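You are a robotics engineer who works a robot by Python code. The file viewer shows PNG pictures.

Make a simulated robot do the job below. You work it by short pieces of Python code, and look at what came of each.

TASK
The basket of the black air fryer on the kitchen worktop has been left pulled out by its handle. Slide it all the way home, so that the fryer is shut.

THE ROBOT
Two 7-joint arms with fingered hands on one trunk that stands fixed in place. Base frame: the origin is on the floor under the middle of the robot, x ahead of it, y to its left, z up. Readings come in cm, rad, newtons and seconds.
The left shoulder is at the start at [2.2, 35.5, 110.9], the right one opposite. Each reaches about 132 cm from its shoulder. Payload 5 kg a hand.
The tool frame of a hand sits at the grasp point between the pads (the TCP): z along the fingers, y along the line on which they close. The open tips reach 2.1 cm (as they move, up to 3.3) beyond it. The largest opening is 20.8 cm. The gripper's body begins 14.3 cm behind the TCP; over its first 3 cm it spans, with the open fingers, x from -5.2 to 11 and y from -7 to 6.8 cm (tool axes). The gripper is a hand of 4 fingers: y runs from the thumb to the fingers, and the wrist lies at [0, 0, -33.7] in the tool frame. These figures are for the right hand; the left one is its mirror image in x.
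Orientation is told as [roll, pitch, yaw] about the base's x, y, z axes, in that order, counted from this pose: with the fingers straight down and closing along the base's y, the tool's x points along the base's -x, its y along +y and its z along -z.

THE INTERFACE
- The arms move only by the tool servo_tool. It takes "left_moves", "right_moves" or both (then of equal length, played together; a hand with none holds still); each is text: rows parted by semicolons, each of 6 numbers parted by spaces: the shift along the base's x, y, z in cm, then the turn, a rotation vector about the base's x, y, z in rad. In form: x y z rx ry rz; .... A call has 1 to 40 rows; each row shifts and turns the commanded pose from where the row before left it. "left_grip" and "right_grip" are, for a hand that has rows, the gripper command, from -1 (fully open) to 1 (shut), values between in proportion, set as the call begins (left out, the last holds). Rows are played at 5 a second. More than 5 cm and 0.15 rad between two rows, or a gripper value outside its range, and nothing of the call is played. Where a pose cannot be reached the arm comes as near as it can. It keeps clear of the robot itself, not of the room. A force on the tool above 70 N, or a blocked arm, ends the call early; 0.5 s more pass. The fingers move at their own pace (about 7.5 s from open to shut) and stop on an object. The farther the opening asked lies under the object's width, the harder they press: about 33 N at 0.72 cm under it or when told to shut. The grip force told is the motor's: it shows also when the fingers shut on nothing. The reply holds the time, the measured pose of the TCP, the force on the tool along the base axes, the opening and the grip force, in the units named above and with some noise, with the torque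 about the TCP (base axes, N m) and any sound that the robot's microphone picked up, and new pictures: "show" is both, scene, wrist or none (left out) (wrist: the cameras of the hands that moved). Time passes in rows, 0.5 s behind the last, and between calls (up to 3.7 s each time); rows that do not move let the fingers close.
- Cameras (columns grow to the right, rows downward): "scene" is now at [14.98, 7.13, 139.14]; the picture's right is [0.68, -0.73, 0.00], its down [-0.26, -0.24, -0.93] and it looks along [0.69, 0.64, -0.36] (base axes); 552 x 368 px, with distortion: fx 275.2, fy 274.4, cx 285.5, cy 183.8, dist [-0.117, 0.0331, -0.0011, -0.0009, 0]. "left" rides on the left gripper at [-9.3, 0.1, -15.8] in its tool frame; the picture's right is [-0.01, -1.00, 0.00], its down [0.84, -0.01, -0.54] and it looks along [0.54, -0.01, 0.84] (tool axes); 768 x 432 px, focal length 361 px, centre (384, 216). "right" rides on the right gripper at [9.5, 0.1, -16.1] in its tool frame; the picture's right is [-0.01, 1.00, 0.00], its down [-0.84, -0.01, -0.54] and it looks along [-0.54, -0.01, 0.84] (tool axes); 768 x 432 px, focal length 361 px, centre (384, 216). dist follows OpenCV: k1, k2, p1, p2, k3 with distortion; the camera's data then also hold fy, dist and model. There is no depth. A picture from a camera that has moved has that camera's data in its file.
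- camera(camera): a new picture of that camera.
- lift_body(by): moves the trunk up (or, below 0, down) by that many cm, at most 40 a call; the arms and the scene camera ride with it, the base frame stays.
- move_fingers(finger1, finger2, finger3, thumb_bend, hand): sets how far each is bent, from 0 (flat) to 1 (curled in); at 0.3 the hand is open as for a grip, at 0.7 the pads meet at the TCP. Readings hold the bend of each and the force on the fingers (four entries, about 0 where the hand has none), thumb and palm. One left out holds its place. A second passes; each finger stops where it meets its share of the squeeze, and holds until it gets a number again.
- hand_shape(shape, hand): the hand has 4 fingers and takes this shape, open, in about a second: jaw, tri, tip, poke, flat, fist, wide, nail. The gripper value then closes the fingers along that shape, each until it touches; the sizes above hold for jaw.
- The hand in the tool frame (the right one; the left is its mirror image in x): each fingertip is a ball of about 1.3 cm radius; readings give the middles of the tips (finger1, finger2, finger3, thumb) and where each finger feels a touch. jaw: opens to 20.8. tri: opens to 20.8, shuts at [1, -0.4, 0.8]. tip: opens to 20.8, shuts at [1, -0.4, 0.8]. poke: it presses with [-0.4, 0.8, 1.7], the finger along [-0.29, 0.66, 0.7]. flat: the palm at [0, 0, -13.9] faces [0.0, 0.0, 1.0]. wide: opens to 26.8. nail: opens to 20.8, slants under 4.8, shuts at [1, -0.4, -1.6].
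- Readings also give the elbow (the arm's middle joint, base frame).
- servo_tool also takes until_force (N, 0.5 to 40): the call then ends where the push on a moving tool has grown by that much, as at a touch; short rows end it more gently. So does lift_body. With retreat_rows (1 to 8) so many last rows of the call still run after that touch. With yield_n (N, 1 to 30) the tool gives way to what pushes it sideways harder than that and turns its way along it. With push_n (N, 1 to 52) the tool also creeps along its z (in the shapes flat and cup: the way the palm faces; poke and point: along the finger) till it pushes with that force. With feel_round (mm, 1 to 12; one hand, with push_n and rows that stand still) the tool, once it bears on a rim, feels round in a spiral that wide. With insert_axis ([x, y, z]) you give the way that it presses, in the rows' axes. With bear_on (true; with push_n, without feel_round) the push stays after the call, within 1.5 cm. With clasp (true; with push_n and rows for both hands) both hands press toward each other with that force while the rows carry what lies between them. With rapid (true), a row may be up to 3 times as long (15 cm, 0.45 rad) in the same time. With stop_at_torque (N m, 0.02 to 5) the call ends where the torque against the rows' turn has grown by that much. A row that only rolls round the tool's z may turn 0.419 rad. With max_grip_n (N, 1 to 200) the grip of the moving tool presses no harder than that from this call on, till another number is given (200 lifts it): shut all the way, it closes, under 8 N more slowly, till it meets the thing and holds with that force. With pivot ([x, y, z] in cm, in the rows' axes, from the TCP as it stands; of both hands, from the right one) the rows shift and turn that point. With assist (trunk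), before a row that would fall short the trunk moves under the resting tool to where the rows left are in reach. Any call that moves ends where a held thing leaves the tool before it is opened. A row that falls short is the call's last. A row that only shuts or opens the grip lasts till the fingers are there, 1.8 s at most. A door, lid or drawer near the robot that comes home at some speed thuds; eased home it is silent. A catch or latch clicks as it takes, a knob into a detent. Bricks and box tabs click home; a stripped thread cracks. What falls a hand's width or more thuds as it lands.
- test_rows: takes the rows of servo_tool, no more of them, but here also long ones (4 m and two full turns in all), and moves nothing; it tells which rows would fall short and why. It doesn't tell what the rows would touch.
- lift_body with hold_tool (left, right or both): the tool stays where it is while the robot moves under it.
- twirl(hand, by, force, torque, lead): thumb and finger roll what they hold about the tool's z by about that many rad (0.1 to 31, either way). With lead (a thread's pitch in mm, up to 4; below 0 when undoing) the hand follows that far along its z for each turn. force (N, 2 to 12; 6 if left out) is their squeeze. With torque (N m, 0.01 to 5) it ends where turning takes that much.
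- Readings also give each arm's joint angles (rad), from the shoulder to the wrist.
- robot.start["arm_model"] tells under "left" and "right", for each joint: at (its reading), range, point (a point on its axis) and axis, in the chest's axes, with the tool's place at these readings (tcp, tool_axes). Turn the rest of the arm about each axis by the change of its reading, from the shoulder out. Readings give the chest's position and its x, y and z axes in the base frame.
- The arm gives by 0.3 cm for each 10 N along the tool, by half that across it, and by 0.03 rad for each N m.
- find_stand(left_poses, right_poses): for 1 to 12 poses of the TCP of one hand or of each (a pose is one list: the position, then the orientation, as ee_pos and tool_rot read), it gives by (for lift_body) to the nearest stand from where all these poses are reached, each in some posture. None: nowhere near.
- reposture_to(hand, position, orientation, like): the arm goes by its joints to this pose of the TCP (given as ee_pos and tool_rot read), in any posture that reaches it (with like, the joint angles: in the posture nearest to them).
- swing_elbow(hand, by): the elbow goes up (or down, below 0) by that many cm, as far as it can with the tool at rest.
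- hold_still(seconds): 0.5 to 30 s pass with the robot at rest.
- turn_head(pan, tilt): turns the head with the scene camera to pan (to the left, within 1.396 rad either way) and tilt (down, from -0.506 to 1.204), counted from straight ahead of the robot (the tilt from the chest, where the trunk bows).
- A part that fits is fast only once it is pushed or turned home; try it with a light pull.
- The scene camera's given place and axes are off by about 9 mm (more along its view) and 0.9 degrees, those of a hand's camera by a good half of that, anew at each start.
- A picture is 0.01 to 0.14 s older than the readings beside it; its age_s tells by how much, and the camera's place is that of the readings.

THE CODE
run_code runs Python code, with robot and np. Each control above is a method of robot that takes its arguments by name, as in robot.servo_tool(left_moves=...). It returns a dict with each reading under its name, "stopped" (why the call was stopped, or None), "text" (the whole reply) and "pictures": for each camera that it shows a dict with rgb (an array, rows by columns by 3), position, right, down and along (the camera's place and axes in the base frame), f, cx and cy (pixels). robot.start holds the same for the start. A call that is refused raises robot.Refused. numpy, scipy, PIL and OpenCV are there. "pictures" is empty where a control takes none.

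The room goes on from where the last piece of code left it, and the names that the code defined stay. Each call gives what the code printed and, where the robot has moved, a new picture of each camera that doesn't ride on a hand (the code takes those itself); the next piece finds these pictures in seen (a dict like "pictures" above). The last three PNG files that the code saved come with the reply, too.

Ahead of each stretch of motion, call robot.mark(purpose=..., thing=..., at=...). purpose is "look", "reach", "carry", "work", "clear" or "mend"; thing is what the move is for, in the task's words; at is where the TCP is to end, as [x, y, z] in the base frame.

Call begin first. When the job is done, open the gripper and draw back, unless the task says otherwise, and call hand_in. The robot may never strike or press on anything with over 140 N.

Request:
begin()

```text
The code runs in /workdir/runs/start0.
time_s: 0.0
left_ee_pos: [48.88, 46.8, 122.09]
left_tool_rot: [0.001, 0.001, 0.429]
left_wrist_force: [0.2, 0.1, -0.3]
left_torque: [-0.01, -0.02, 0.01]
left_gripper_width: 20.78
left_grip_force: 0.1
left_shape: jaw
left_bend: [0.3, 0.3, 0.3, 0.3]
left_finger forces: [0.1, 0.0, 0.0, 0.1, 0.0, 0.1]
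left_fingertips: [[-2.91, 11.73, 0.78], [2.92, 11.71, 0.82], [2.98, -11.7, 0.77], [-2.93, -11.63, 0.8]]
left_joint angles: [-0.106, 2.33, 0.604, 1.833, -0.724, 1.702, -0.534]
left_elbow: [9.47, 71.34, 146.89]
right_ee_pos: [57.12, -0.08, 123.13]
right_tool_rot: [-0.001, -0.001, 0.428]
right_wrist_force: [0.3, 0.6, 0.2]
right_torque: [-0.04, -0.03, 0.02]
right_gripper_width: 20.81
right_grip_force: 0.1
right_shape: jaw
right_bend: [0.3, 0.3, 0.3, 0.3]
right_finger forces: [0.1, 0.0, 0.0, 0.0, 0.0, 0.0]
right_fingertips: [[2.91, 11.56, 0.91], [-2.91, 11.52, 0.84], [-2.89, -11.6, 0.95], [2.82, -11.72, 0.87]]
right_joint angles: [2.058, 0.171, -1.255, 1.395, 2.012, -2.011, -0.599]
right_elbow: [46.51, -40.9, 134.99]
trunk travel left (down, up): [-48.6, 13.5]
chest position: [0.14, 0.03, 110.91]
chest axes: [[1.0, 0.0, -0.0063], [0.0, 1.0, 0.0], [0.0063, 0.0, 1.0]]
head pan, tilt: [0.747, 0.363]
at 0 s; pictures: scene
```

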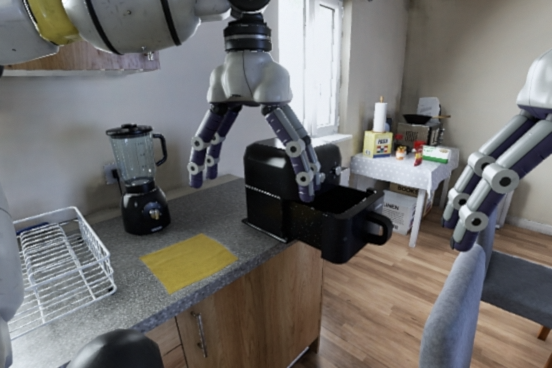

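```python
from PIL import Image
import cv2
print(robot.start.keys())
P={}
for c in ['scene','left','right']:
    r=robot.camera(camera=c)
    p=r['pictures'][c]; P[c]=p
    print(c,{k:v for k,v in p.items() if k!='rgb'})
    im=Image.fromarray(p['rgb'])
    if c=='scene': im=im.resize((1656,1104),Image.LANCZOS)
    else: im=im.resize((1536,864),Image.LANCZOS)
    im.save(c+'0.png')
print(robot.start['arm_model'])
```

```text
dict_keys(['stopped', 'text', 'time_s', 'left_ee_pos', 'left_tool_rot', 'left_wrist_force', 'left_torque', 'left_gripper_width', 'left_grip_force', 'left_shape', 'left_bend', 'left_finger forces', 'left_fingertips', 'left_joint angles', 'left_elbow', 'right_ee_pos', 'right_tool_rot', 'right_wrist_force', 'right_torque', 'right_gripper_width', 'right_grip_force', 'right_shape', 'right_bend', 'right_finger forces', 'right_fingertips', 'right_joint angles', 'right_elbow', 'trunk travel left (down, up)', 'chest position', 'chest axes', 'head pan, tilt', 'pictures', 'arm_model'])
scene {'position': array([ 14.98,   7.13, 139.14]), 'right': array([ 0.6799, -0.7333,  0.    ]), 'down': array([-0.2606, -0.2417, -0.9347]), 'along': array([ 0.6854,  0.6355, -0.3554]), 'f': 275.2, 'cx': 285.5, 'cy': 183.8, 'fy': 274.4, 'dist': array([-0.117 ,  0.0331, -0.0011, -0.0009,  0.    ]), 'model': 'radial', 'age_s': 0.045}
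left {'position': array([ 57.2 ,  50.85, 137.94]), 'right': array([ 4.305e-01, -9.026e-01,  7.000e-04]), 'down': array([-0.7606, -0.3623,  0.5388]), 'along': array([-0.486 , -0.2324, -0.8425]), 'f': 360.9, 'cx': 384.0, 'cy': 216.0, 'age_s': 0.035}
right {'position': array([ 48.47,  -3.8 , 139.28]), 'right': array([-0.4027,  0.9153, -0.0013]), 'down': array([0.7705, 0.3397, 0.5394]), 'along': array([ 0.4941,  0.2162, -0.8421]), 'f': 360.9, 'cx': 384.0, 'cy': 216.0, 'age_s': 0.036}
{'left': {'at': [-0.10647, 2.32949, 0.60476, 1.83172, -0.72484, 1.701, -0.53477], 'range': [[-1.15192, 2.96706], [-0.40143, 2.56563], [-2.56563, 2.56563], [0.03491, 2.51327], [-2.86234, 2.86234], [-2.00713, 2.00713], [-3.00197, 3.00197]], 'point': [[2.0, 26.86, 0.0], [2.0, 35.53, 0.0], [3.12, 46.63, 10.46], [8.93, 71.07, 36.06], [22.27, 64.79, 40.86], [48.3, 46.71, 45.2], [48.34, 46.71, 39.7]], 'axis': [[0.0, -1.0, 0.0], [0.9943, 0.0, -0.1062], [-0.0731, -0.7258, -0.684], [0.5019, 0.5659, -0.6541], [-0.8138, 0.5651, -0.1355], [0.5699, 0.8217, 0.0037], [-0.0068, 0.0001, 1.0]], 'slides': [False, False, False, False, False, False, False], 'tcp': [48.53, 46.71, 11.48], 'tool_axes': [[-0.9091, -0.4165, -0.0061], [-0.4165, 0.9091, -0.003], [0.0068, -0.0001, -1.0]]}, 'right': {'at': [2.05722, 0.17191, -1.25419, 1.39399, 2.01202, -2.0101, -0.59847], 'range': [[-1.15192, 2.96706], [-0.40143, 2.56563], [-2.56563, 2.56563], [0.03491, 2.51327], [-2.86234, 2.86234], [-2.00713, 2.00713], [-3.00197, 3.00197]], 'point': [[2.0, -26.86, 0.0], [2.0, -35.53, 0.0], [15.32, -38.15, 7.04], [46.38, -40.77, 24.77], [51.85, -28.58, 32.65], [56.69, -0.06, 46.3], [56.72, -0.06, 40.8]], 'axis': [[0.0, -1.0, 0.0], [0.4674, 0.0, -0.8841], [0.871, -0.171, 0.4605], [-0.4912, -0.3068, 0.8152], [0.1513, 0.8916, 0.4267], [0.9854,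 -0.1701, 0.0059], [0.0061, 0.0006, -1.0]], 'slides': [False, False, False, False, False, False, False], 'tcp': [56.9, -0.04, 12.59], 'tool_axes': [[-0.91, -0.4147, -0.0058], [-0.4147, 0.91, -0.002], [0.0061, 0.0006, -1.0]]}}
at 0 s; pictures: scene0.png, left0.png, right0.png
```

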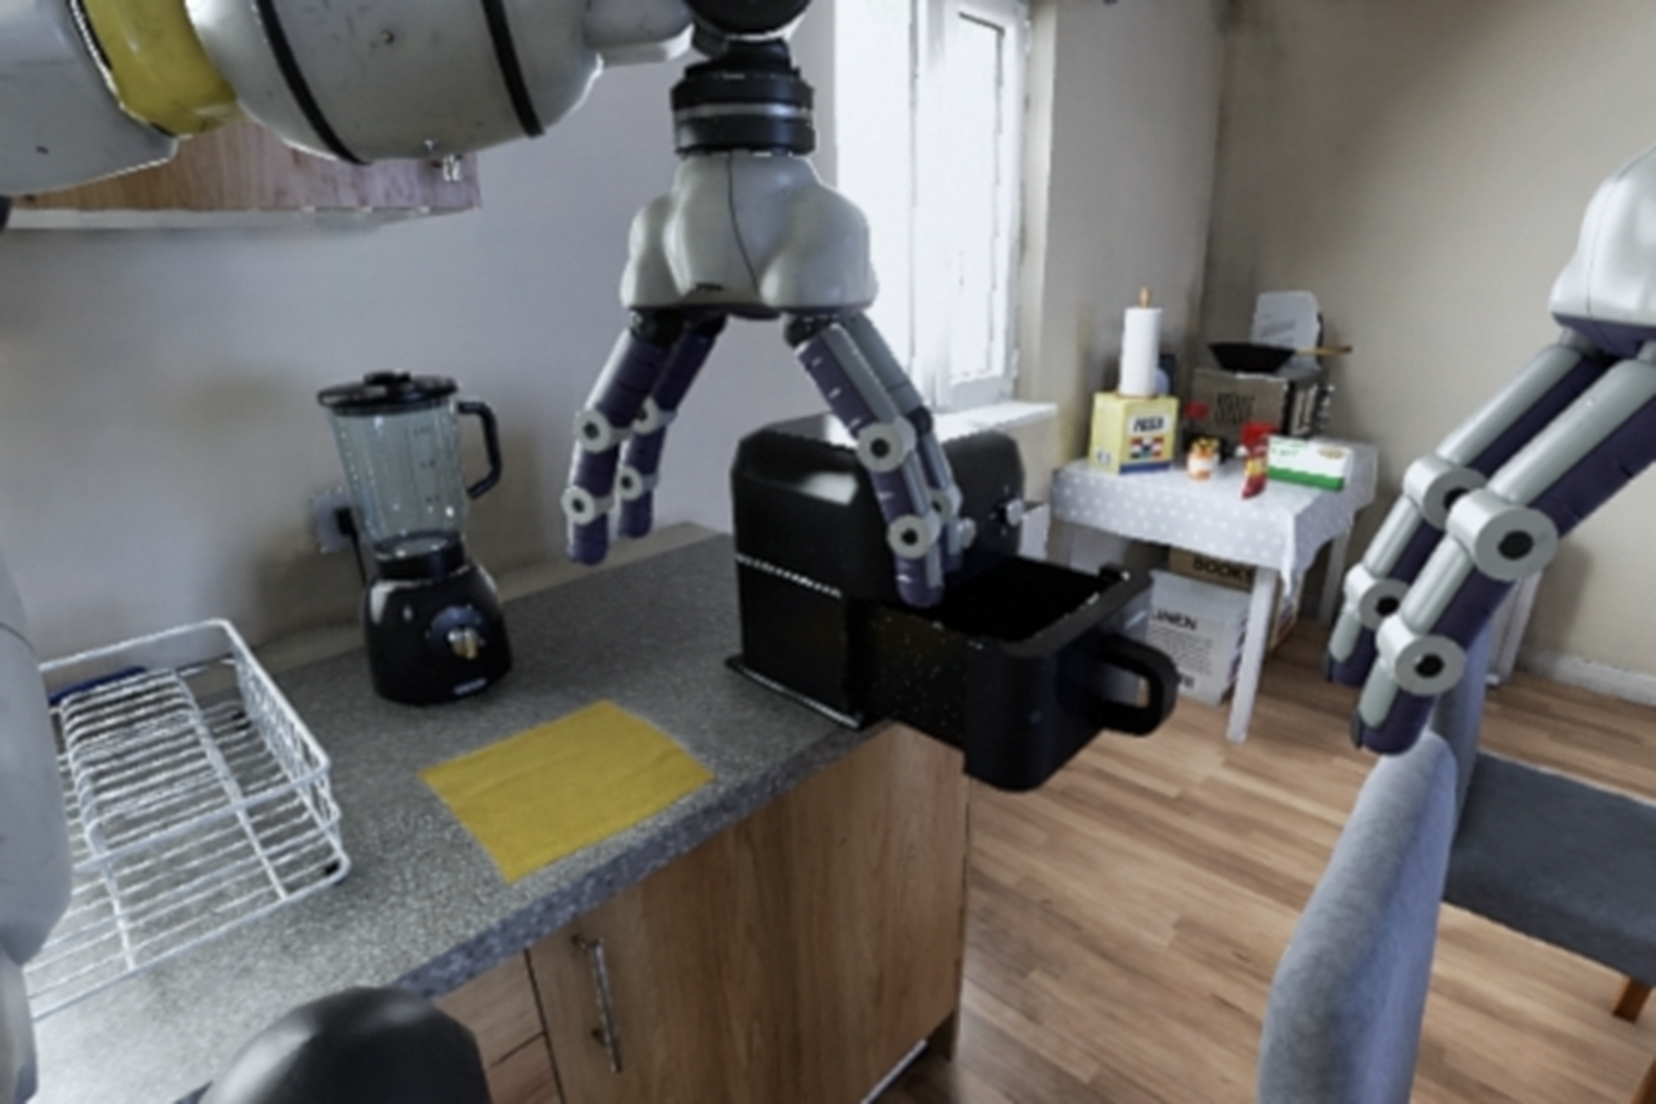

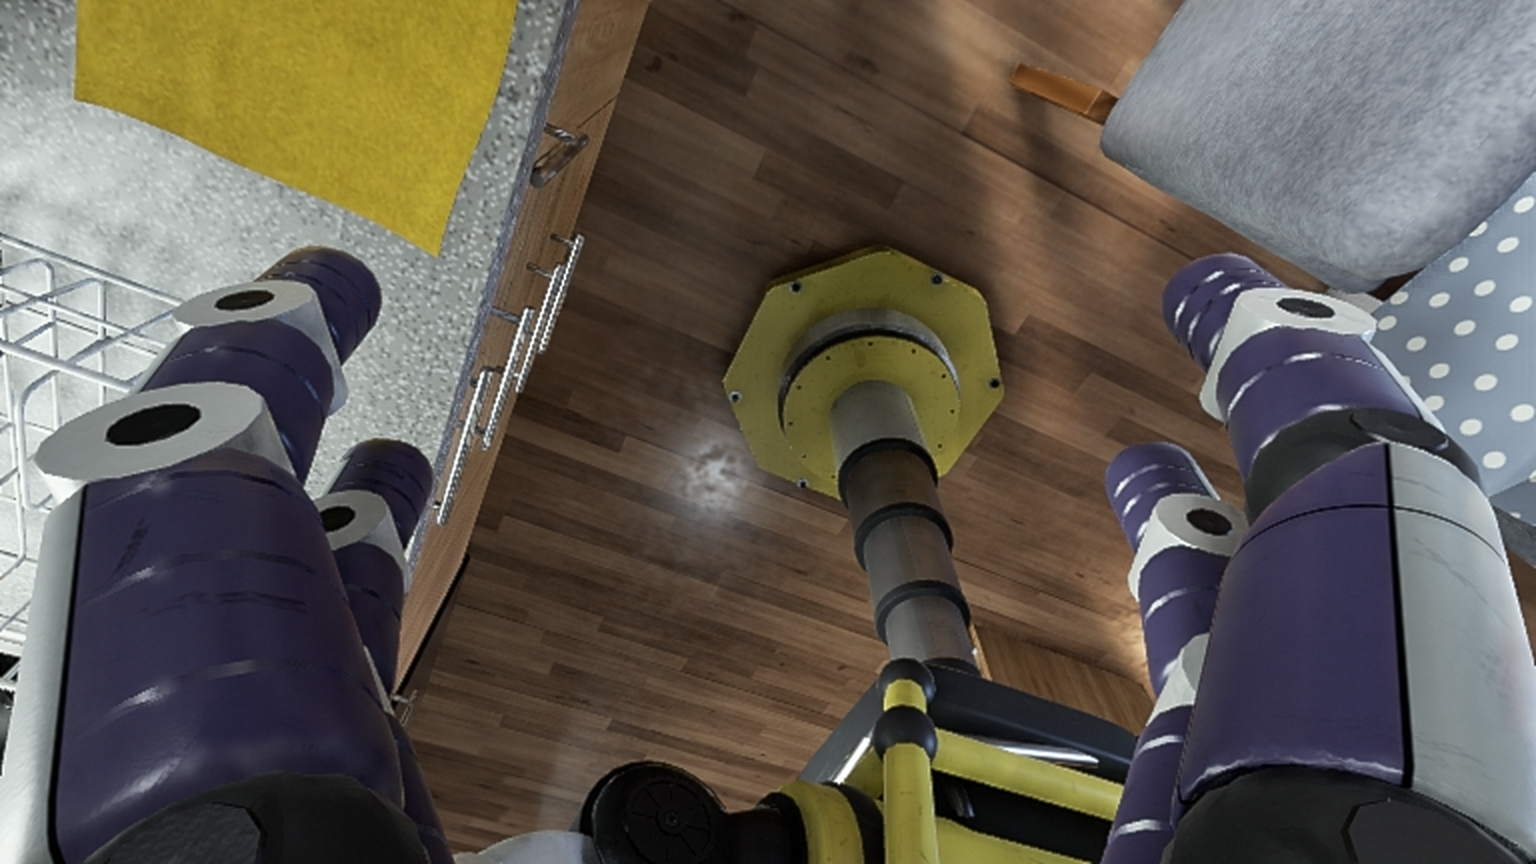

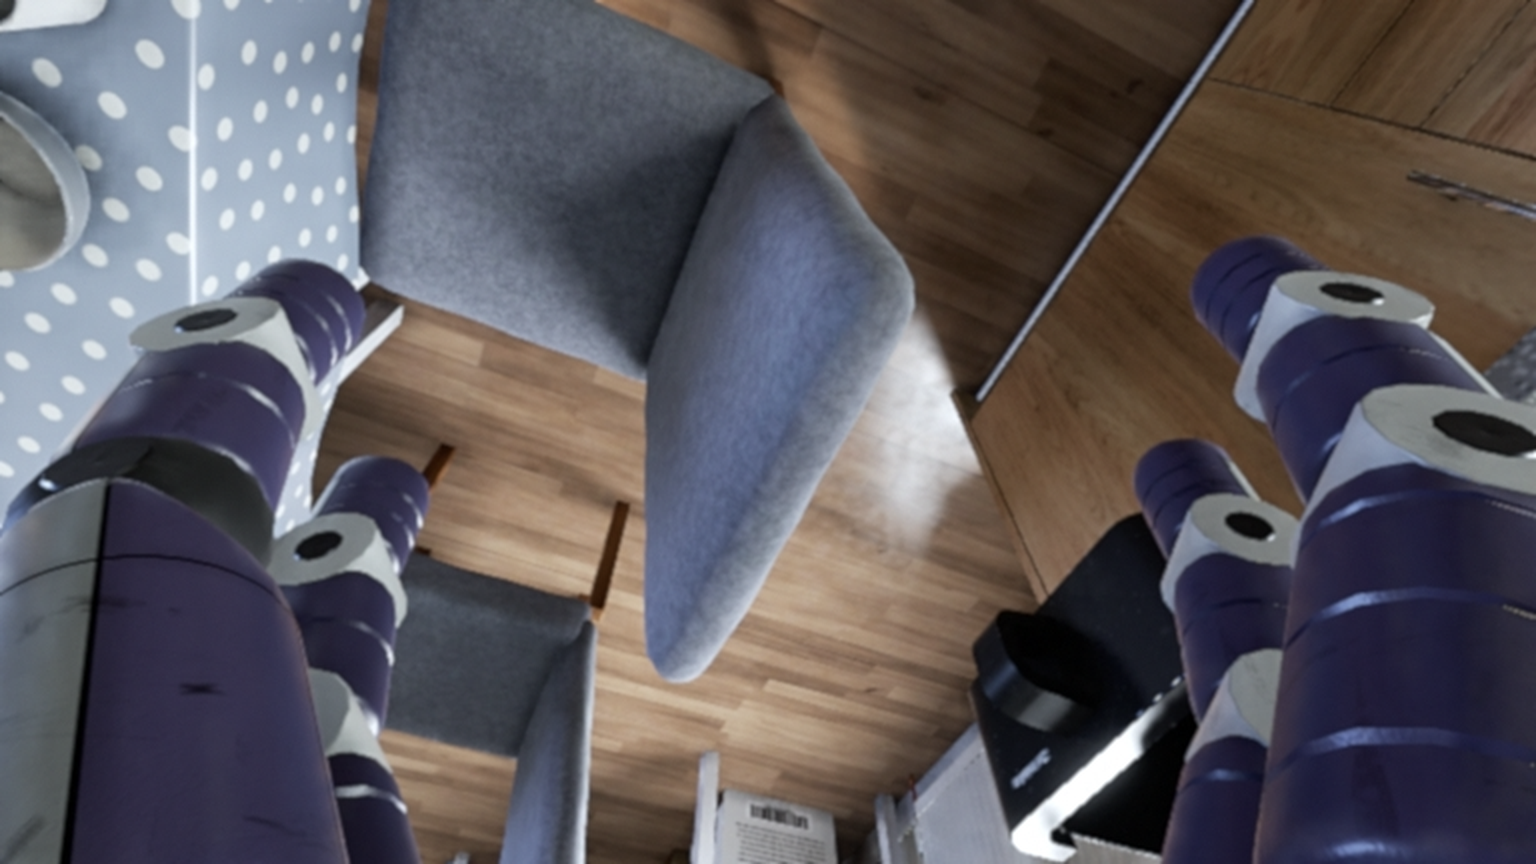

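```python
def ray(p,u,v):
    if 'dist' in p:
        K=np.array([[p['f'],0,p['cx']],[0,p.get('fy',p['f']),p['cy']],[0,0,1]])
        x,y=cv2.undistortPointsIter(np.array([[[u,v]]],float),K,np.array(p['dist']),None,None,(3,100,1e-9))[0,0]
    else:
        x=(u-p['cx'])/p['f']; y=(v-p['cy'])/p['f']
    d=np.array(p['along'])+x*np.array(p['right'])+y*np.array(p['down'])
    return np.array(p['position'],float),d/np.linalg.norm(d)
def proj(p,X):
    d=np.array(X,float)-p['position']
    x=d@p['right']/(d@p['along']); y=d@p['down']/(d@p['along'])
    if 'dist' in p:
        k1,k2,p1,p2,k3=p['dist']; r2=x*x+y*y; s=1+k1*r2+k2*r2*r2+k3*r2**3
        x,y=x*s+2*p1*x*y+p2*(r2+2*x*x), y*s+p1*(r2+2*y*y)+2*p2*x*y
    return np.array([p['cx']+p['f']*x,p['cy']+p.get('fy',p['f'])*y])
def atz(p,u,v,z):
    o,d=ray(p,u,v); return o+d*(z-o[2])/d[2]
def tri(*obs):
    A=np.zeros((3,3));b=np.zeros(3);R=[]
    for p,u,v in obs:
        o,d=ray(p,u,v);M=np.eye(3)-np.outer(d,d);A+=M;b+=M@o;R.append((o,M))
    X=np.linalg.solve(A,b)
    return X.round(2),[round(float(np.linalg.norm(M@(X-o))),2) for o,M in R]
from PIL import ImageDraw
def crop(rgb,box,s,name,g=0.55,step=10):
    a=(255*(np.asarray(rgb,float)/255)**g).clip(0,255).astype(np.uint8)
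    x0,y0,x1,y1=box
    im=Image.fromarray(a).crop(box).resize(((x1-x0)*s,(y1-y0)*s),Image.BICUBIC)
    d=ImageDraw.Draw(im)
    for x in range((x0//step+1)*step,x1,step):
        X=(x-x0+.5)*s; d.line([X,0,X,8],fill='red'); d.text((X-8,9),str(x),fill='red')
    for y in range((y0//step+1)*step,y1,step):
        Y=(y-y0+.5)*s; d.line([0,Y,8,Y],fill='red'); d.text((10,Y-5),str(y),fill='red')
    for x in range((x0//step+1)*step,x1,step):
      for y in range((y0//step+1)*step,y1,step):
        X=(x-x0+.5)*s;Y=(y-y0+.5)*s; d.ellipse([X-1,Y-1,X+1,Y+1],fill='red')
    im.save(name); return im
def avg(c,n=8):
    a=[robot.camera(camera=c)['pictures'][c] for i in range(n)]
    p=dict(a[0]); p['rgb']=np.mean([q['rgb'] for q in a],0)
    for k in ['position','right','down','along']: p[k]=np.mean([q[k] for q in a],0)
    return p
S=avg('scene');Rr=avg('right');L=P['left']
crop(S['rgb'],(230,125,405,275),8,'a.png')
crop(Rr['rgb'],(465,240,640,432),6,'b.png')
```

```text
at 0 s; pictures: a.png, b.png
```

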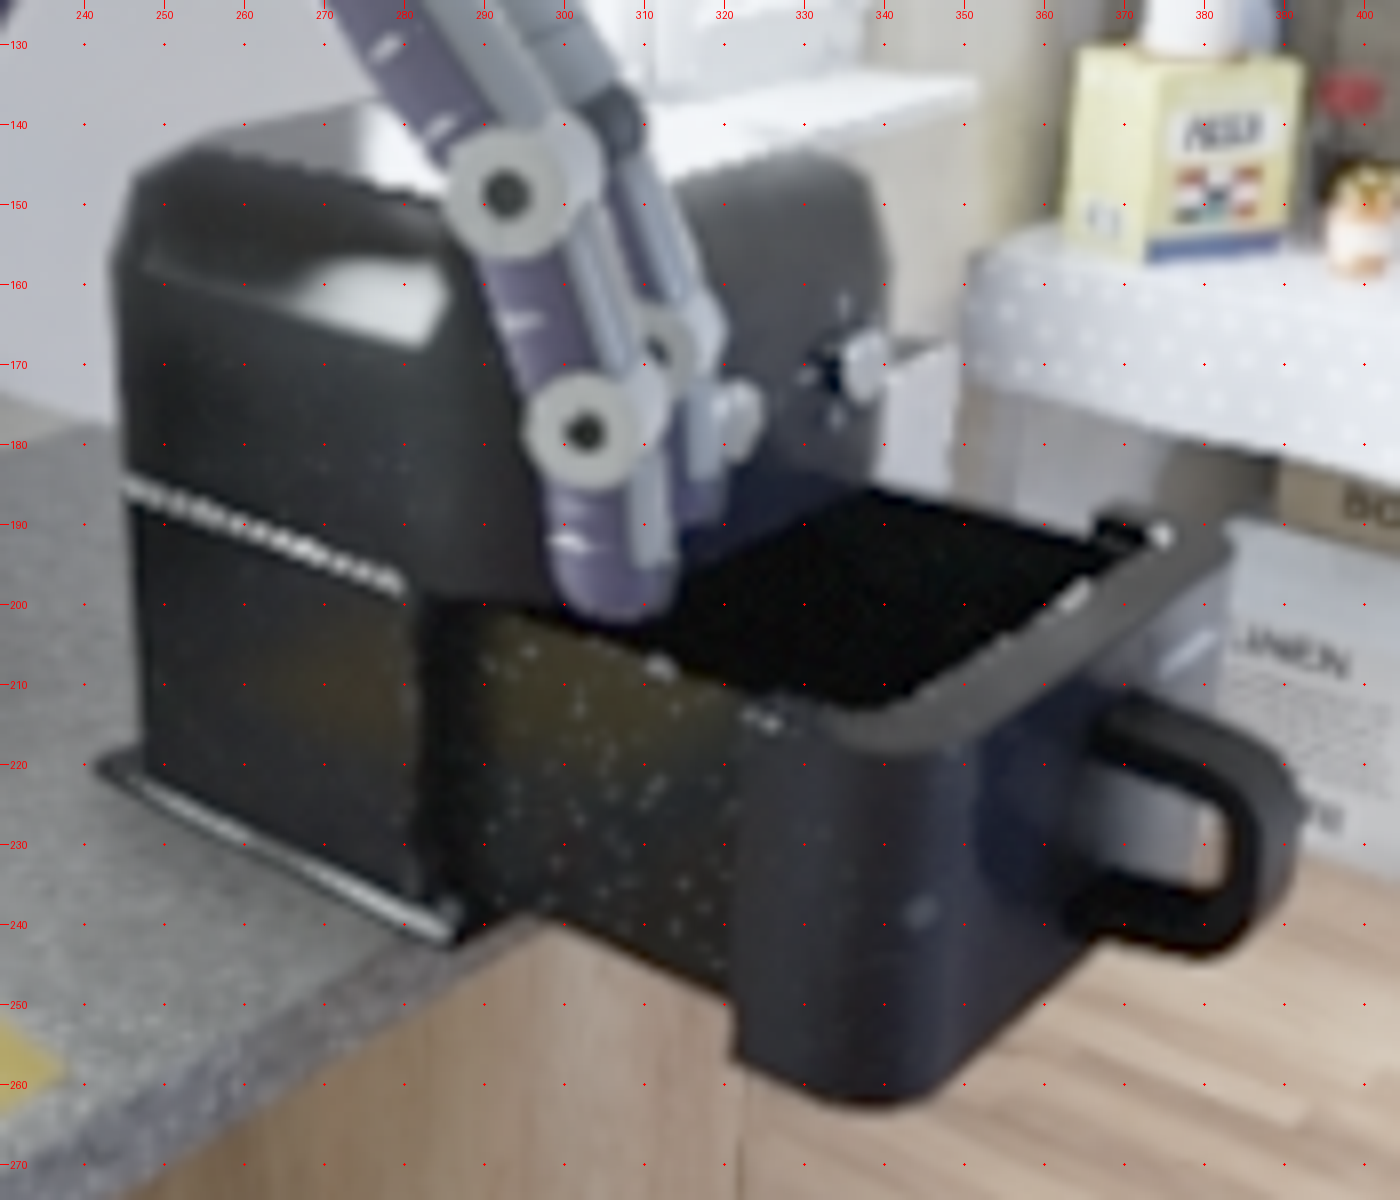

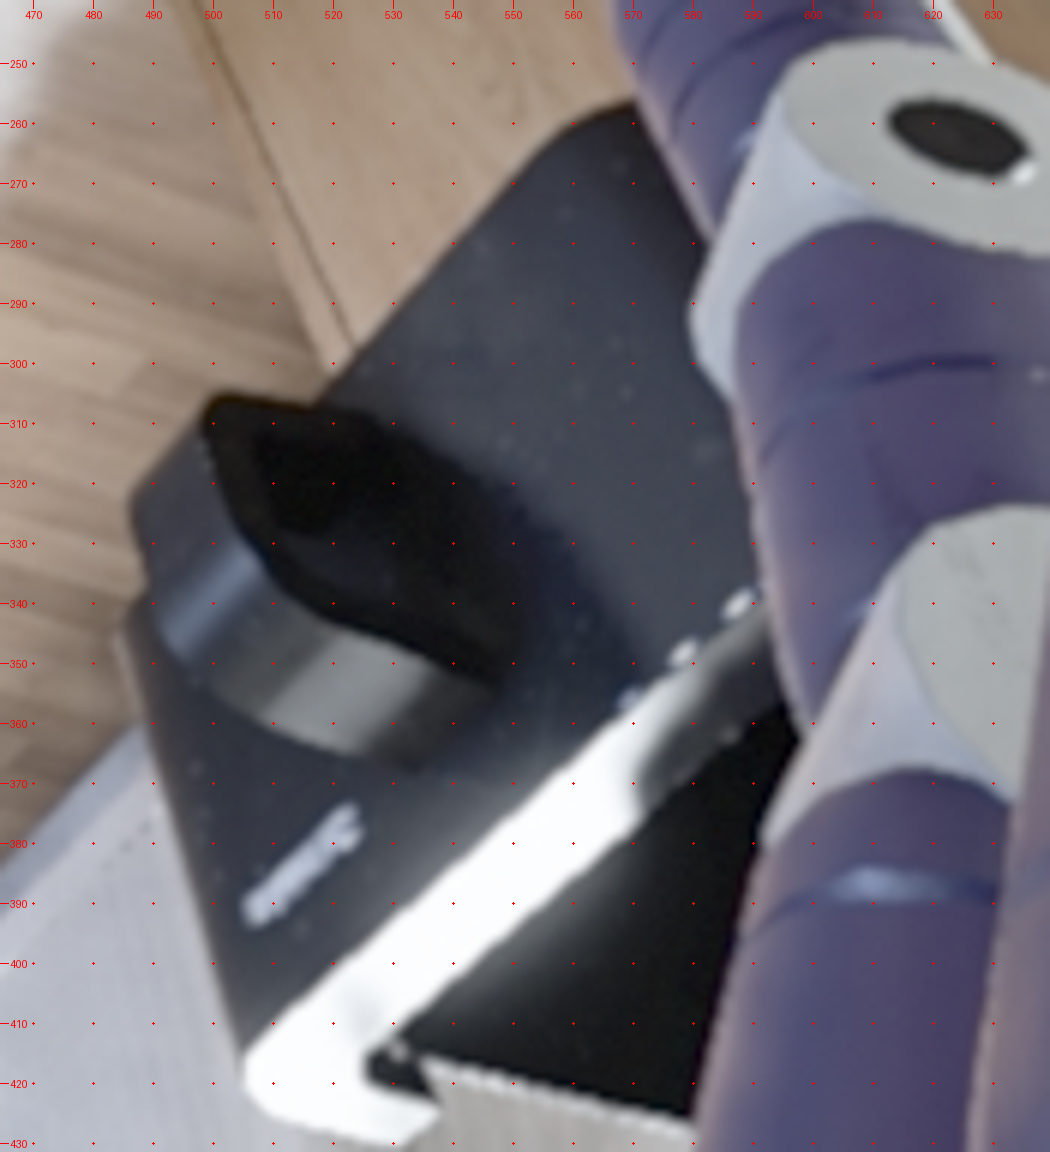

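```python
print('logo',tri((S,377.8,205.7),(Rr,514.7,384)))
print('logo near',tri((S,375,208),(Rr,523.5,376)))
print('logo far',tri((S,380.7,203.6),(Rr,506,392)))
print('handle root top near',tri((S,367,213.7),(Rr,547,354.5)))
print('handle root top far',tri((S,371.5,210.7),(Rr,534,368)))
print('rim far end',tri((S,367,188),(Rr,537,425)))
print('cloth corner',tri((S,170,293.5),(L,219,128)),tri((S,139.3,258),(L,37,49)))
for z in [100,102,104,106]:
    print(z)
    for nm,p,pts in [('S front rim',S,[(350,217),(380,196.5)]),('R front rim',Rr,[(570,356),(510,411)]),('R inner',Rr,[(570,377),(533,410)]),('S near rim',S,[(292,200),(322,210.5)]),('S far rim',S,[(338,185.3),(365,192)]),('R far rim',Rr,[(537,416),(579,426)])]:
        a,b=[atz(p,*q,z) for q in pts]; print('  ',nm,a.round(1),b.round(1),np.degrees(np.arctan2(*(b-a)[[1,0]])).round(1))
for z in [88,90,92]:
    for nm,p,pts in [('S base',S,[(242,221),(286,243)]),('counter edge',S,[(140,324),(283,245)])]:
        a,b=[atz(p,*q,z) for q in pts]; print('  ',nm,a.round(1),b.round(1),np.degrees(np.arctan2(*(b-a)[[1,0]])).round(1))
```

```text
logo (array([ 90.98,  38.46, 103.11]), [0.6, 0.6])
logo near (array([ 88.18,  38.1 , 103.44]), [0.6, 0.6])
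logo far (array([ 93.88,  38.78, 102.78]), [0.64, 0.64])
handle root top near (array([ 81.58,  37.45, 104.12]), [0.51, 0.51])
handle root top far (array([ 85.37,  37.93, 103.7 ]), [0.68, 0.68])
rim far end (array([ 95.33,  44.79, 106.25]), [0.73, 0.73])
cloth corner (array([33.22, 63.69, 90.29]), [0.4, 0.4]) (array([33.6 , 85.56, 89.85]), [0.62, 0.62])
100
   S front rim [ 82.9  43.2 100. ] [104.2  43.2 100. ] 0.1
   R front rim [ 84.8  47.  100. ] [103.3  47.5 100. ] 1.4
   R inner [ 89.6  51.  100. ] [101.2  51.4 100. ] 2.2
   S near rim [ 80.4  64.7 100. ] [ 80.7  52.2 100. ] -88.4
   S far rim [103.4  60.7 100. ] [104.3  49.4 100. ] -85.1
   R far rim [102.7  53.5 100. ] [102.3  63.7 100. ] 92.1
102
   S front rim [ 79.4  41.3 102. ] [ 99.6  41.4 102. ] 0.1
   R front rim [ 82.9  44.4 102. ] [100.5  44.9 102. ] 1.4
   R inner [ 87.5  48.2 102. ] [ 98.5  48.6 102. ] 2.2
   S near rim [ 77.   61.8 102. ] [ 77.4  49.9 102. ] -88.4
   S far rim [ 98.9  58.  102. ] [ 99.8  47.2 102. ] -85.1
   R far rim [ 99.9  50.5 102. ] [ 99.6  60.2 102. ] 92.1
104
   S front rim [ 75.9  39.5 104. ] [ 95.   39.5 104. ] 0.1
   R front rim [ 81.1  41.8 104. ] [ 97.8  42.2 104. ] 1.4
   R inner [ 85.4  45.4 104. ] [ 95.8  45.8 104. ] 2.2
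   S near rim [ 73.7  58.8 104. ] [ 74.   47.6 104. ] -88.4
   S far rim [ 94.3  55.2 104. ] [ 95.2  45.  104. ] -85.1
   R far rim [ 97.2  47.6 104. ] [ 96.8  56.8 104. ] 92.1
106
   S front rim [ 72.5  37.7 106. ] [ 90.5  37.7 106. ] 0.1
   R front rim [ 79.2  39.3 106. ] [ 95.   39.6 106. ] 1.4
   R inner [ 83.3  42.6 106. ] [ 93.2  43.  106. ] 2.2
   S near rim [ 70.4  55.9 106. ] [ 70.7  45.3 106. ] -88.4
   S far rim [ 89.8  52.5 106. ] [ 90.6  42.9 106. ] -85.1
   R far rim [ 94.4  44.7 106. ] [ 94.1  53.4 106. ] 92.1
   S base [72.4 83.3 88. ] [72.7 60.4 88. ] -89.2
   counter edge [24.6 61.3 88. ] [71.1 60.3 88. ] -1.3
   S base [70.1 80.3 90. ] [70.4 58.3 90. ] -89.2
   counter edge [24.2 59.2 90. ] [68.9 58.2 90. ] -1.3
   S base [67.9 77.3 92. ] [68.2 56.2 92. ] -89.2
   counter edge [23.8 57.1 92. ] [66.7 56.2 92. ] -1.3
at 0 s; pictures: none, as the robot has not moved
```

```python
from scipy.spatial.transform import Rotation as Rot
print('chair far top',tri((S,476,245),(Rr,340,339)))
for z in [85,90,95]: print(z,atz(Rr,450,143,z).round(1),atz(Rr,345,335,z).round(1),atz(S,478,246,z).round(1))
def atx(p,u,v,x):
    o,d=ray(p,u,v); return o+d*(x-o[0])/d[0]
for x in [80,81.5,83]:
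    print(x,'S',[atx(S,*q,x).round(1).tolist() for q in [(367,213.7),(381,219),(386.5,226),(386,238),(381,244),(366,242)]])
    print(x,'R',[atx(Rr,*q,x).round(1).tolist() for q in [(547,354.5),(518,341),(505,327),(498.5,309),(502,305)]])
for x in [71,72,73]:
    print(x,'gap',atx(S,282,230,x).round(1),atx(S,321.5,245,x).round(1),atx(S,282,199,x).round(1),atx(S,322.5,213,x).round(1),atx(S,321,256.5,x).round(1))
R0=np.diag([-1.,1,-1])
def Rof(rpy): return Rot.from_euler('xyz',rpy).as_matrix()@R0
def rpyof(R): return Rot.from_matrix(R@R0.T).as_euler('xyz')
z=np.array([0.33,0.83,-0.45]);z/=np.linalg.norm(z)
y=np.cross(z,[0,1,0]);y/=np.linalg.norm(y);x=np.cross(y,z)
Rt=np.c_[x,y,z];print(Rt.round(3),rpyof(Rt))
st=robot.start
p0=np.array(st['right_ee_pos']);Rs=Rof(st['right_tool_rot'])
rv=Rot.from_matrix(Rt@Rs.T).as_rotvec();print(rv,np.linalg.norm(rv))
off=Rt@np.array([2.9,0,0.8]);print('tip mid offset',off)
pre=np.array([83.3,31-1.3-6,99.8])-off;print(pre)
def fmt(rows): return '; '.join(' '.join('%.4f'%v for v in r) for r in rows)
rows=[np.r_[(pre-p0)/20,rv/20]]*20+[[0,3,0,0,0,0]]*8
print(robot.test_rows(right_moves=fmt(rows))['text'])
```

```text
chair far top (array([102.43,  10.52,  94.68]), [0.64, 0.64])
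85 [63.6 14.2 85. ] [113.2  14.9  85. ] [120.1   9.9  85. ]
90 [62.2 12.5 90. ] [107.2  13.2  90. ] [110.4   9.7  90. ]
95 [60.8 10.9 95. ] [101.3  11.5  95. ] [100.7   9.4  95. ]
80 S [[80.0, 36.5, 104.5], [80.0, 32.3, 104.3], [80.0, 30.5, 102.8], [80.0, 30.1, 99.2], [80.0, 31.2, 96.8], [80.0, 35.7, 95.6]]
80 R [[80.0, 35.6, 106.3], [80.0, 30.9, 105.5], [80.0, 29.4, 103.5], [80.0, 29.4, 100.0], [80.0, 30.4, 98.8]]
81.5 S [[81.5, 37.2, 103.7], [81.5, 32.9, 103.5], [81.5, 31.0, 102.0], [81.5, 30.6, 98.3], [81.5, 31.8, 95.8], [81.5, 36.4, 94.6]]
81.5 R [[81.5, 37.5, 104.7], [81.5, 32.6, 103.9], [81.5, 31.0, 101.8], [81.5, 30.9, 98.1], [81.5, 32.0, 96.9]]
83 S [[83.0, 37.9, 102.9], [83.0, 33.5, 102.7], [83.0, 31.6, 101.1], [83.0, 31.1, 97.4], [83.0, 32.3, 94.9], [83.0, 37.0, 93.6]]
83 R [[83.0, 39.4, 103.2], [83.0, 34.2, 102.2], [83.0, 32.6, 100.1], [83.0, 32.5, 96.3], [83.0, 33.7, 94.9]]
71 gap [71.  60.6 93.7] [71.  45.  94.9] [ 71.   60.5 104.7] [ 71.   45.3 105.1] [71.  44.9 90.9]
72 gap [72.  61.6 92.9] [72.  45.7 94.1] [ 72.   61.5 104.1] [ 72.   46.  104.5] [72.  45.6 90.1]
73 gap [73.  62.5 92.1] [73.  46.3 93.3] [ 73.   62.4 103.5] [ 73.   46.7 103.9] [73.  46.3 89.2]
[[-0.491  0.806  0.33 ]
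 [ 0.558 -0.     0.83 ]
 [ 0.669  0.591 -0.45 ]] [ 0.9203943   0.73315289 -0.84938042]
[ 1.10766861  0.53268273 -1.46588141] 1.9129790801988908
tip mid offset [-1.15923847  2.28195128  1.58077973]
[84.45923847 21.41804872 98.21922027]
every row is in reach
right fingertips at the last pose, as now bent (base frame): [[92.8, 47.7, 106.5], [95.6, 44.5, 102.6], [76.9, 44.5, 88.9], [73.9, 47.6, 92.7]]
at 0 s; pictures: scene
```

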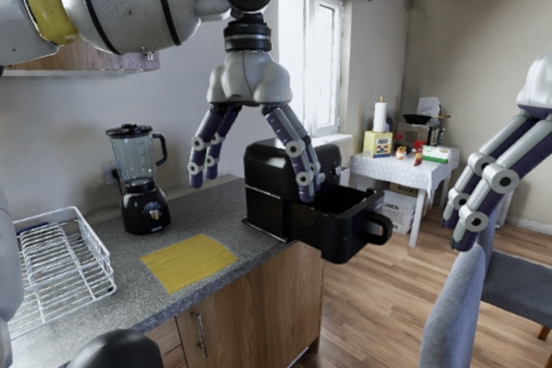

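```python
for z_ in [91,93,95]: print(z_,[atz(S,*q,z_).round(1).tolist() for q in [(459,254),(440,296),(423,330)]],[atz(Rr,*q,z_).round(1).tolist() for q in [(456,158),(410,236),(353,333)]])
z=np.array([0.28,0.70,-0.66]);z/=np.linalg.norm(z)
y=np.cross(z,[0,1,0]);y/=np.linalg.norm(y);x=np.cross(y,z)
Rt=np.c_[x,y,z];print(Rt.round(3),rpyof(Rt))
rv=Rot.from_matrix(Rt@Rs.T).as_rotvec();print(rv,np.linalg.norm(rv))
off=Rt@np.array([2.9,0,0.8]);print('tip mid offset',off)
contact=np.array([83.4,30.8-1.3,100.0])-off
pre=contact+np.array([-0.5,-3.5,2.5]);print(contact,pre)
N=28
t=np.linspace(0,1,N+1);s=t*t*(3-2*t)
c1=p0+np.array([10,7,-1]);c2=pre+np.array([-5,-7,10])
path=np.array([(1-u)**3*p0+3*u*(1-u)**2*c1+3*u*u*(1-u)*c2+u**3*pre for u in s])
rows=[np.r_[path[i+1]-path[i],rv*(s[i+1]-s[i])] for i in range(N)]
def boxd(X,lo,hi): return np.linalg.norm(np.maximum(0,np.maximum(np.array(lo)-X,X-np.array(hi))),axis=-1)
for i in range(0,N+1,2):
    R=Rot.from_rotvec(rv*s[i]).as_matrix()@Rs
    h=11.7-10.4*min(1,i*0.2/7.5)
    pts=np.array([[sx*4.0,sy*yy,zz] for sx in(-1,1) for sy in(-1,1) for yy,zz in [(h,.8),(max(h,4),-3),(max(h,6),-7),(max(h*.7,6),-11),(5.5,-15),(5.5,-20),(3,-28),(3,-34)]])
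    W=path[i]+pts@R.T
    print(i,path[i].round(1),'chair %.1f'%(boxd(W,[56,0,0],[106,13.5,95.5]).min()-1.6),'basket %.1f'%(boxd(W,[70,37,89],[97,60,107]).min()-1.6),'handle %.1f'%(boxd(W,[81.5,30.8,95],[85.4,38,104]).min()-1.6))
print(robot.test_rows(right_moves=fmt(rows+[np.r_[contact-pre,0,0,0]]+[[0,3,0,0,0,0]]*7))['text'])
```

```text
91 [[99.5, 13.6, 91.0], [76.8, 13.1, 91.0], [63.8, 13.0, 91.0]] [[63.5, 14.1, 91.0], [78.7, 14.1, 91.0], [104.8, 14.1, 91.0]]
93 [[95.9, 13.3, 93.0], [74.2, 12.9, 93.0], [61.8, 12.7, 93.0]] [[62.9, 13.3, 93.0], [77.4, 13.3, 93.0], [102.5, 13.4, 93.0]]
95 [[92.4, 13.0, 95.0], [71.7, 12.6, 95.0], [59.8, 12.5, 95.0]] [[62.3, 12.6, 95.0], [76.2, 12.6, 95.0], [100.1, 12.6, 95.0]]
[[-0.273  0.921  0.279]
 [ 0.716 -0.     0.699]
 [ 0.643  0.391 -0.659]] [ 0.53520068  0.69856867 -1.2064938 ]
[ 0.84067369  0.4992518  -1.70760677] 1.967715809386181
tip mid offset [-0.56768196  2.63385755  1.33810747]
[83.96768196 26.86614245 98.66189253] [ 83.46768196  23.36614245 101.16189253]
0 [ 5.710e+01 -1.000e-01  1.231e+02] chair 25.2 basket 30.8 handle 35.0
2 [ 57.6   0.2 123.1] chair 25.3 basket 30.5 handle 34.4
4 [ 58.8   1.1 122.9] chair 25.5 basket 29.5 handle 32.8
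6 [ 60.7   2.5 122.4] chair 24.0 basket 27.9 handle 30.4
8 [ 63.2   4.3 121.4] chair 22.0 basket 26.1 handle 27.4
10 [ 66.    6.5 120. ] chair 19.5 basket 24.5 handle 24.0
12 [ 69.1   9.  118. ] chair 16.7 basket 22.1 handle 20.7
14 [ 72.2  11.6 115.5] chair 13.7 basket 19.2 handle 17.6
16 [ 75.1  14.3 112.8] chair 10.6 basket 16.5 handle 14.8
18 [ 77.7  16.7 109.9] chair 7.5 basket 13.9 handle 11.0
20 [ 79.8  19.  107.1] chair 4.8 basket 11.7 handle 8.0
22 [ 81.4  20.8 104.7] chair 3.9 basket 10.1 handle 5.6
24 [ 82.6  22.2 102.8] chair 4.3 basket 9.3 handle 3.9
26 [ 83.2  23.1 101.6] chair 4.3 basket 8.8 handle 2.9
28 [ 83.5  23.4 101.2] chair 4.2 basket 8.6 handle 2.6
right hand would fall short: row 36 (row 36: the arm would meet the robot's body; short by 2.8 cm and 0.0 rad; no clear posture reaches the last pose from here; it does with the tool turned by [0.227, -0.14, -0.052] rad about the base axes; with assist the robot looks for a place from which the rows are in reach)
right fingertips at the last pose, as now bent (base frame): [[94.1, 50.6, 104.5], [95.7, 46.5, 100.7], [74.4, 46.5, 91.6], [72.7, 50.6, 95.4]]
at 0 s; pictures: scene
```

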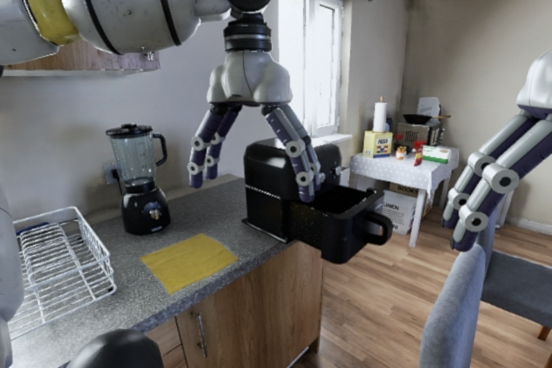

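```python
z=np.array([0.32,0.73,-0.60]);z/=np.linalg.norm(z)
y=np.cross(z,[0,1,0]);y/=np.linalg.norm(y);x=np.cross(y,z)
Rt=np.c_[x,y,z];print(Rt.round(3),rpyof(Rt))
rv=Rot.from_matrix(Rt@Rs.T).as_rotvec();print(rv,np.linalg.norm(rv))
off=Rt@np.array([2.9,0,0.8])
contact=np.array([83.4,30.8-1.3,100.0])-off
pre=contact+np.array([-0.5,-3.5,3.0]);print(contact,pre)
c1=p0+np.array([10,7,-1]);c2=pre+np.array([-5,-6,11])
path=np.array([(1-u)**3*p0+3*u*(1-u)**2*c1+3*u*u*(1-u)*c2+u**3*pre for u in s])
rows=[np.r_[path[i+1]-path[i],rv*(s[i+1]-s[i])] for i in range(N)]
for i in range(14,N+1,2):
    R=Rot.from_rotvec(rv*s[i]).as_matrix()@Rs
    h=11.7-10.4*min(1,i*0.2/7.5)
    pts=np.array([[sx*4.0,sy*yy,zz] for sx in(-1,1) for sy in(-1,1) for yy,zz in [(h,.8),(max(h,4),-3),(max(h,6),-7),(max(h*.7,6),-11),(5.5,-15),(5.5,-20),(3,-28),(3,-34)]])
    W=path[i]+pts@R.T
    print(i,path[i].round(1),'chair %.1f'%(boxd(W,[56,0,0],[106,13.5,95.5]).min()-1.6),'basket %.1f'%(boxd(W,[70,37,89],[97,60,107]).min()-1.6),'handle %.1f'%(boxd(W,[81.5,30.8,95],[85.4,38,104]).min()-1.6))
print(robot.test_rows(right_moves=fmt(rows+[np.r_[contact-pre,0,0,0]]+[[0,3,0,0,0,0]]*7))['text'])
```

```text
[[-0.344  0.882  0.321]
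 [ 0.682 -0.     0.732]
 [ 0.646  0.471 -0.601]] [ 0.66395916  0.70185673 -1.1030051 ]
[ 0.93488262  0.48397149 -1.63830255] 1.9473749416228876
[84.141981   26.93797214 98.60878562] [ 83.641981    23.43797214 101.60878562]
14 [ 72.3  12.1 116.1] chair 14.0 basket 19.6 handle 17.9
16 [ 75.2  14.7 113.5] chair 11.0 basket 16.8 handle 15.2
18 [ 77.8  17.2 110.7] chair 8.0 basket 14.1 handle 11.8
20 [ 80.   19.4 107.9] chair 5.4 basket 11.8 handle 8.8
22 [ 81.6  21.1 105.4] chair 4.5 basket 10.2 handle 6.3
24 [ 82.8  22.4 103.4] chair 4.4 basket 9.2 handle 4.3
26 [ 83.4  23.2 102.1] chair 4.1 basket 8.8 handle 3.2
28 [ 83.6  23.4 101.6] chair 3.7 basket 8.7 handle 2.8
right hand would fall short: row 36 (row 36: the arm would meet the robot's body; short by 0.8 cm and 0.0 rad; no clear posture reaches the last pose from here; it does with the tool turned by [0.227, -0.122, -0.035] rad about the base axes; with assist the robot looks for a place from which the rows are in reach)
right fingertips at the last pose, as now bent (base frame): [[93.7, 50.6, 105.4], [95.7, 46.6, 101.6], [75.2, 46.7, 90.7], [73.1, 50.5, 94.4]]
at 0 s; pictures: scene
```

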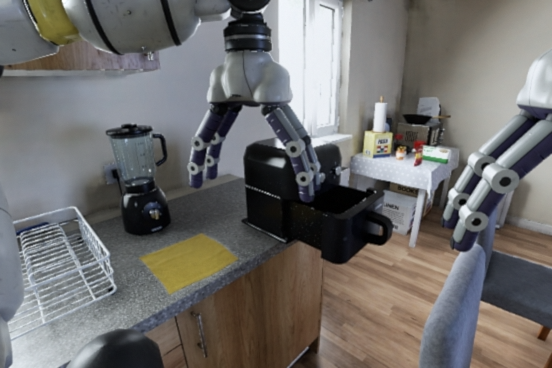

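```python
robot.mark(purpose='reach',thing='handle of the air fryer basket',at=contact.round(1).tolist())
r=robot.servo_tool(right_moves=fmt(rows),right_grip=1.0,show='none')
print(r['text'])
R1=robot.camera(camera='right')['pictures']['right']
print({k:v for k,v in R1.items() if k!='rgb'})
crop(R1['rgb'],(0,0,768,432),2,'a.png',g=0.7,step=50)
S1=avg('scene',4)
crop(S1['rgb'],(230,110,480,290),6,'b.png')
```

```text
time_s: 6.1
left_ee_pos: [48.86, 46.79, 122.1]
left_tool_rot: [0.001, 0.001, 0.429]
left_wrist_force: [0.3, 0.2, 1.0]
left_torque: [0.0, -0.04, -0.01]
left_gripper_width: 20.78
left_grip_force: 0.0
left_shape: jaw
left_bend: [0.3, 0.3, 0.3, 0.3]
left_finger forces: [0.0, 0.0, 0.1, 0.0, 0.0, 0.1]
left_fingertips: [[-2.91, 11.73, 0.78], [2.92, 11.71, 0.82], [2.98, -11.7, 0.77], [-2.93, -11.63, 0.8]]
left_joint angles: [-0.106, 2.33, 0.606, 1.831, -0.724, 1.702, -0.536]
left_elbow: [9.43, 71.38, 146.97]
right_ee_pos: [83.61, 23.5, 101.63]
right_tool_rot: [0.661, 0.706, -1.109]
right_wrist_force: [-0.3, 0.8, 0.5]
right_torque: [0.01, 0.04, 0.0]
right_gripper_width: 3.67
right_grip_force: 0.1
right_shape: jaw
right_bend: [0.64, 0.64, 0.64, 0.62]
right_finger forces: [0.0, 0.0, 0.0, 0.0, 0.0, 0.1]
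right_fingertips: [[2.86, 2.81, 0.78], [-2.87, 2.75, 0.78], [-2.86, -2.83, 0.78], [2.81, -3.44, 0.89]]
right_joint angles: [1.765, 0.227, -1.616, 1.414, 1.716, -0.67, 0.991]
right_elbow: [51.83, -43.56, 120.0]
right joints allow a turn about the tool's z of: [2.618, -4.014]
trunk travel left (down, up): [-48.6, 13.5]
chest position: [0.12, 0.03, 110.88]
chest axes: [[1.0, 0.0, -0.0062], [0.0, 1.0, 0.0], [0.0062, 0.0, 1.0]]
head pan, tilt: [0.747, 0.363]
{'position': array([ 75.4 ,  18.21, 117.44]), 'right': array([ 0.8889, -0.0115,  0.4579]), 'down': array([ 0.1045, -0.9683, -0.227 ]), 'along': array([ 0.4461,  0.2497, -0.8595]), 'f': 360.9, 'cx': 384.0, 'cy': 216.0, 'age_s': 0.039}
at 7 s; pictures: scene, a.png, b.png
```

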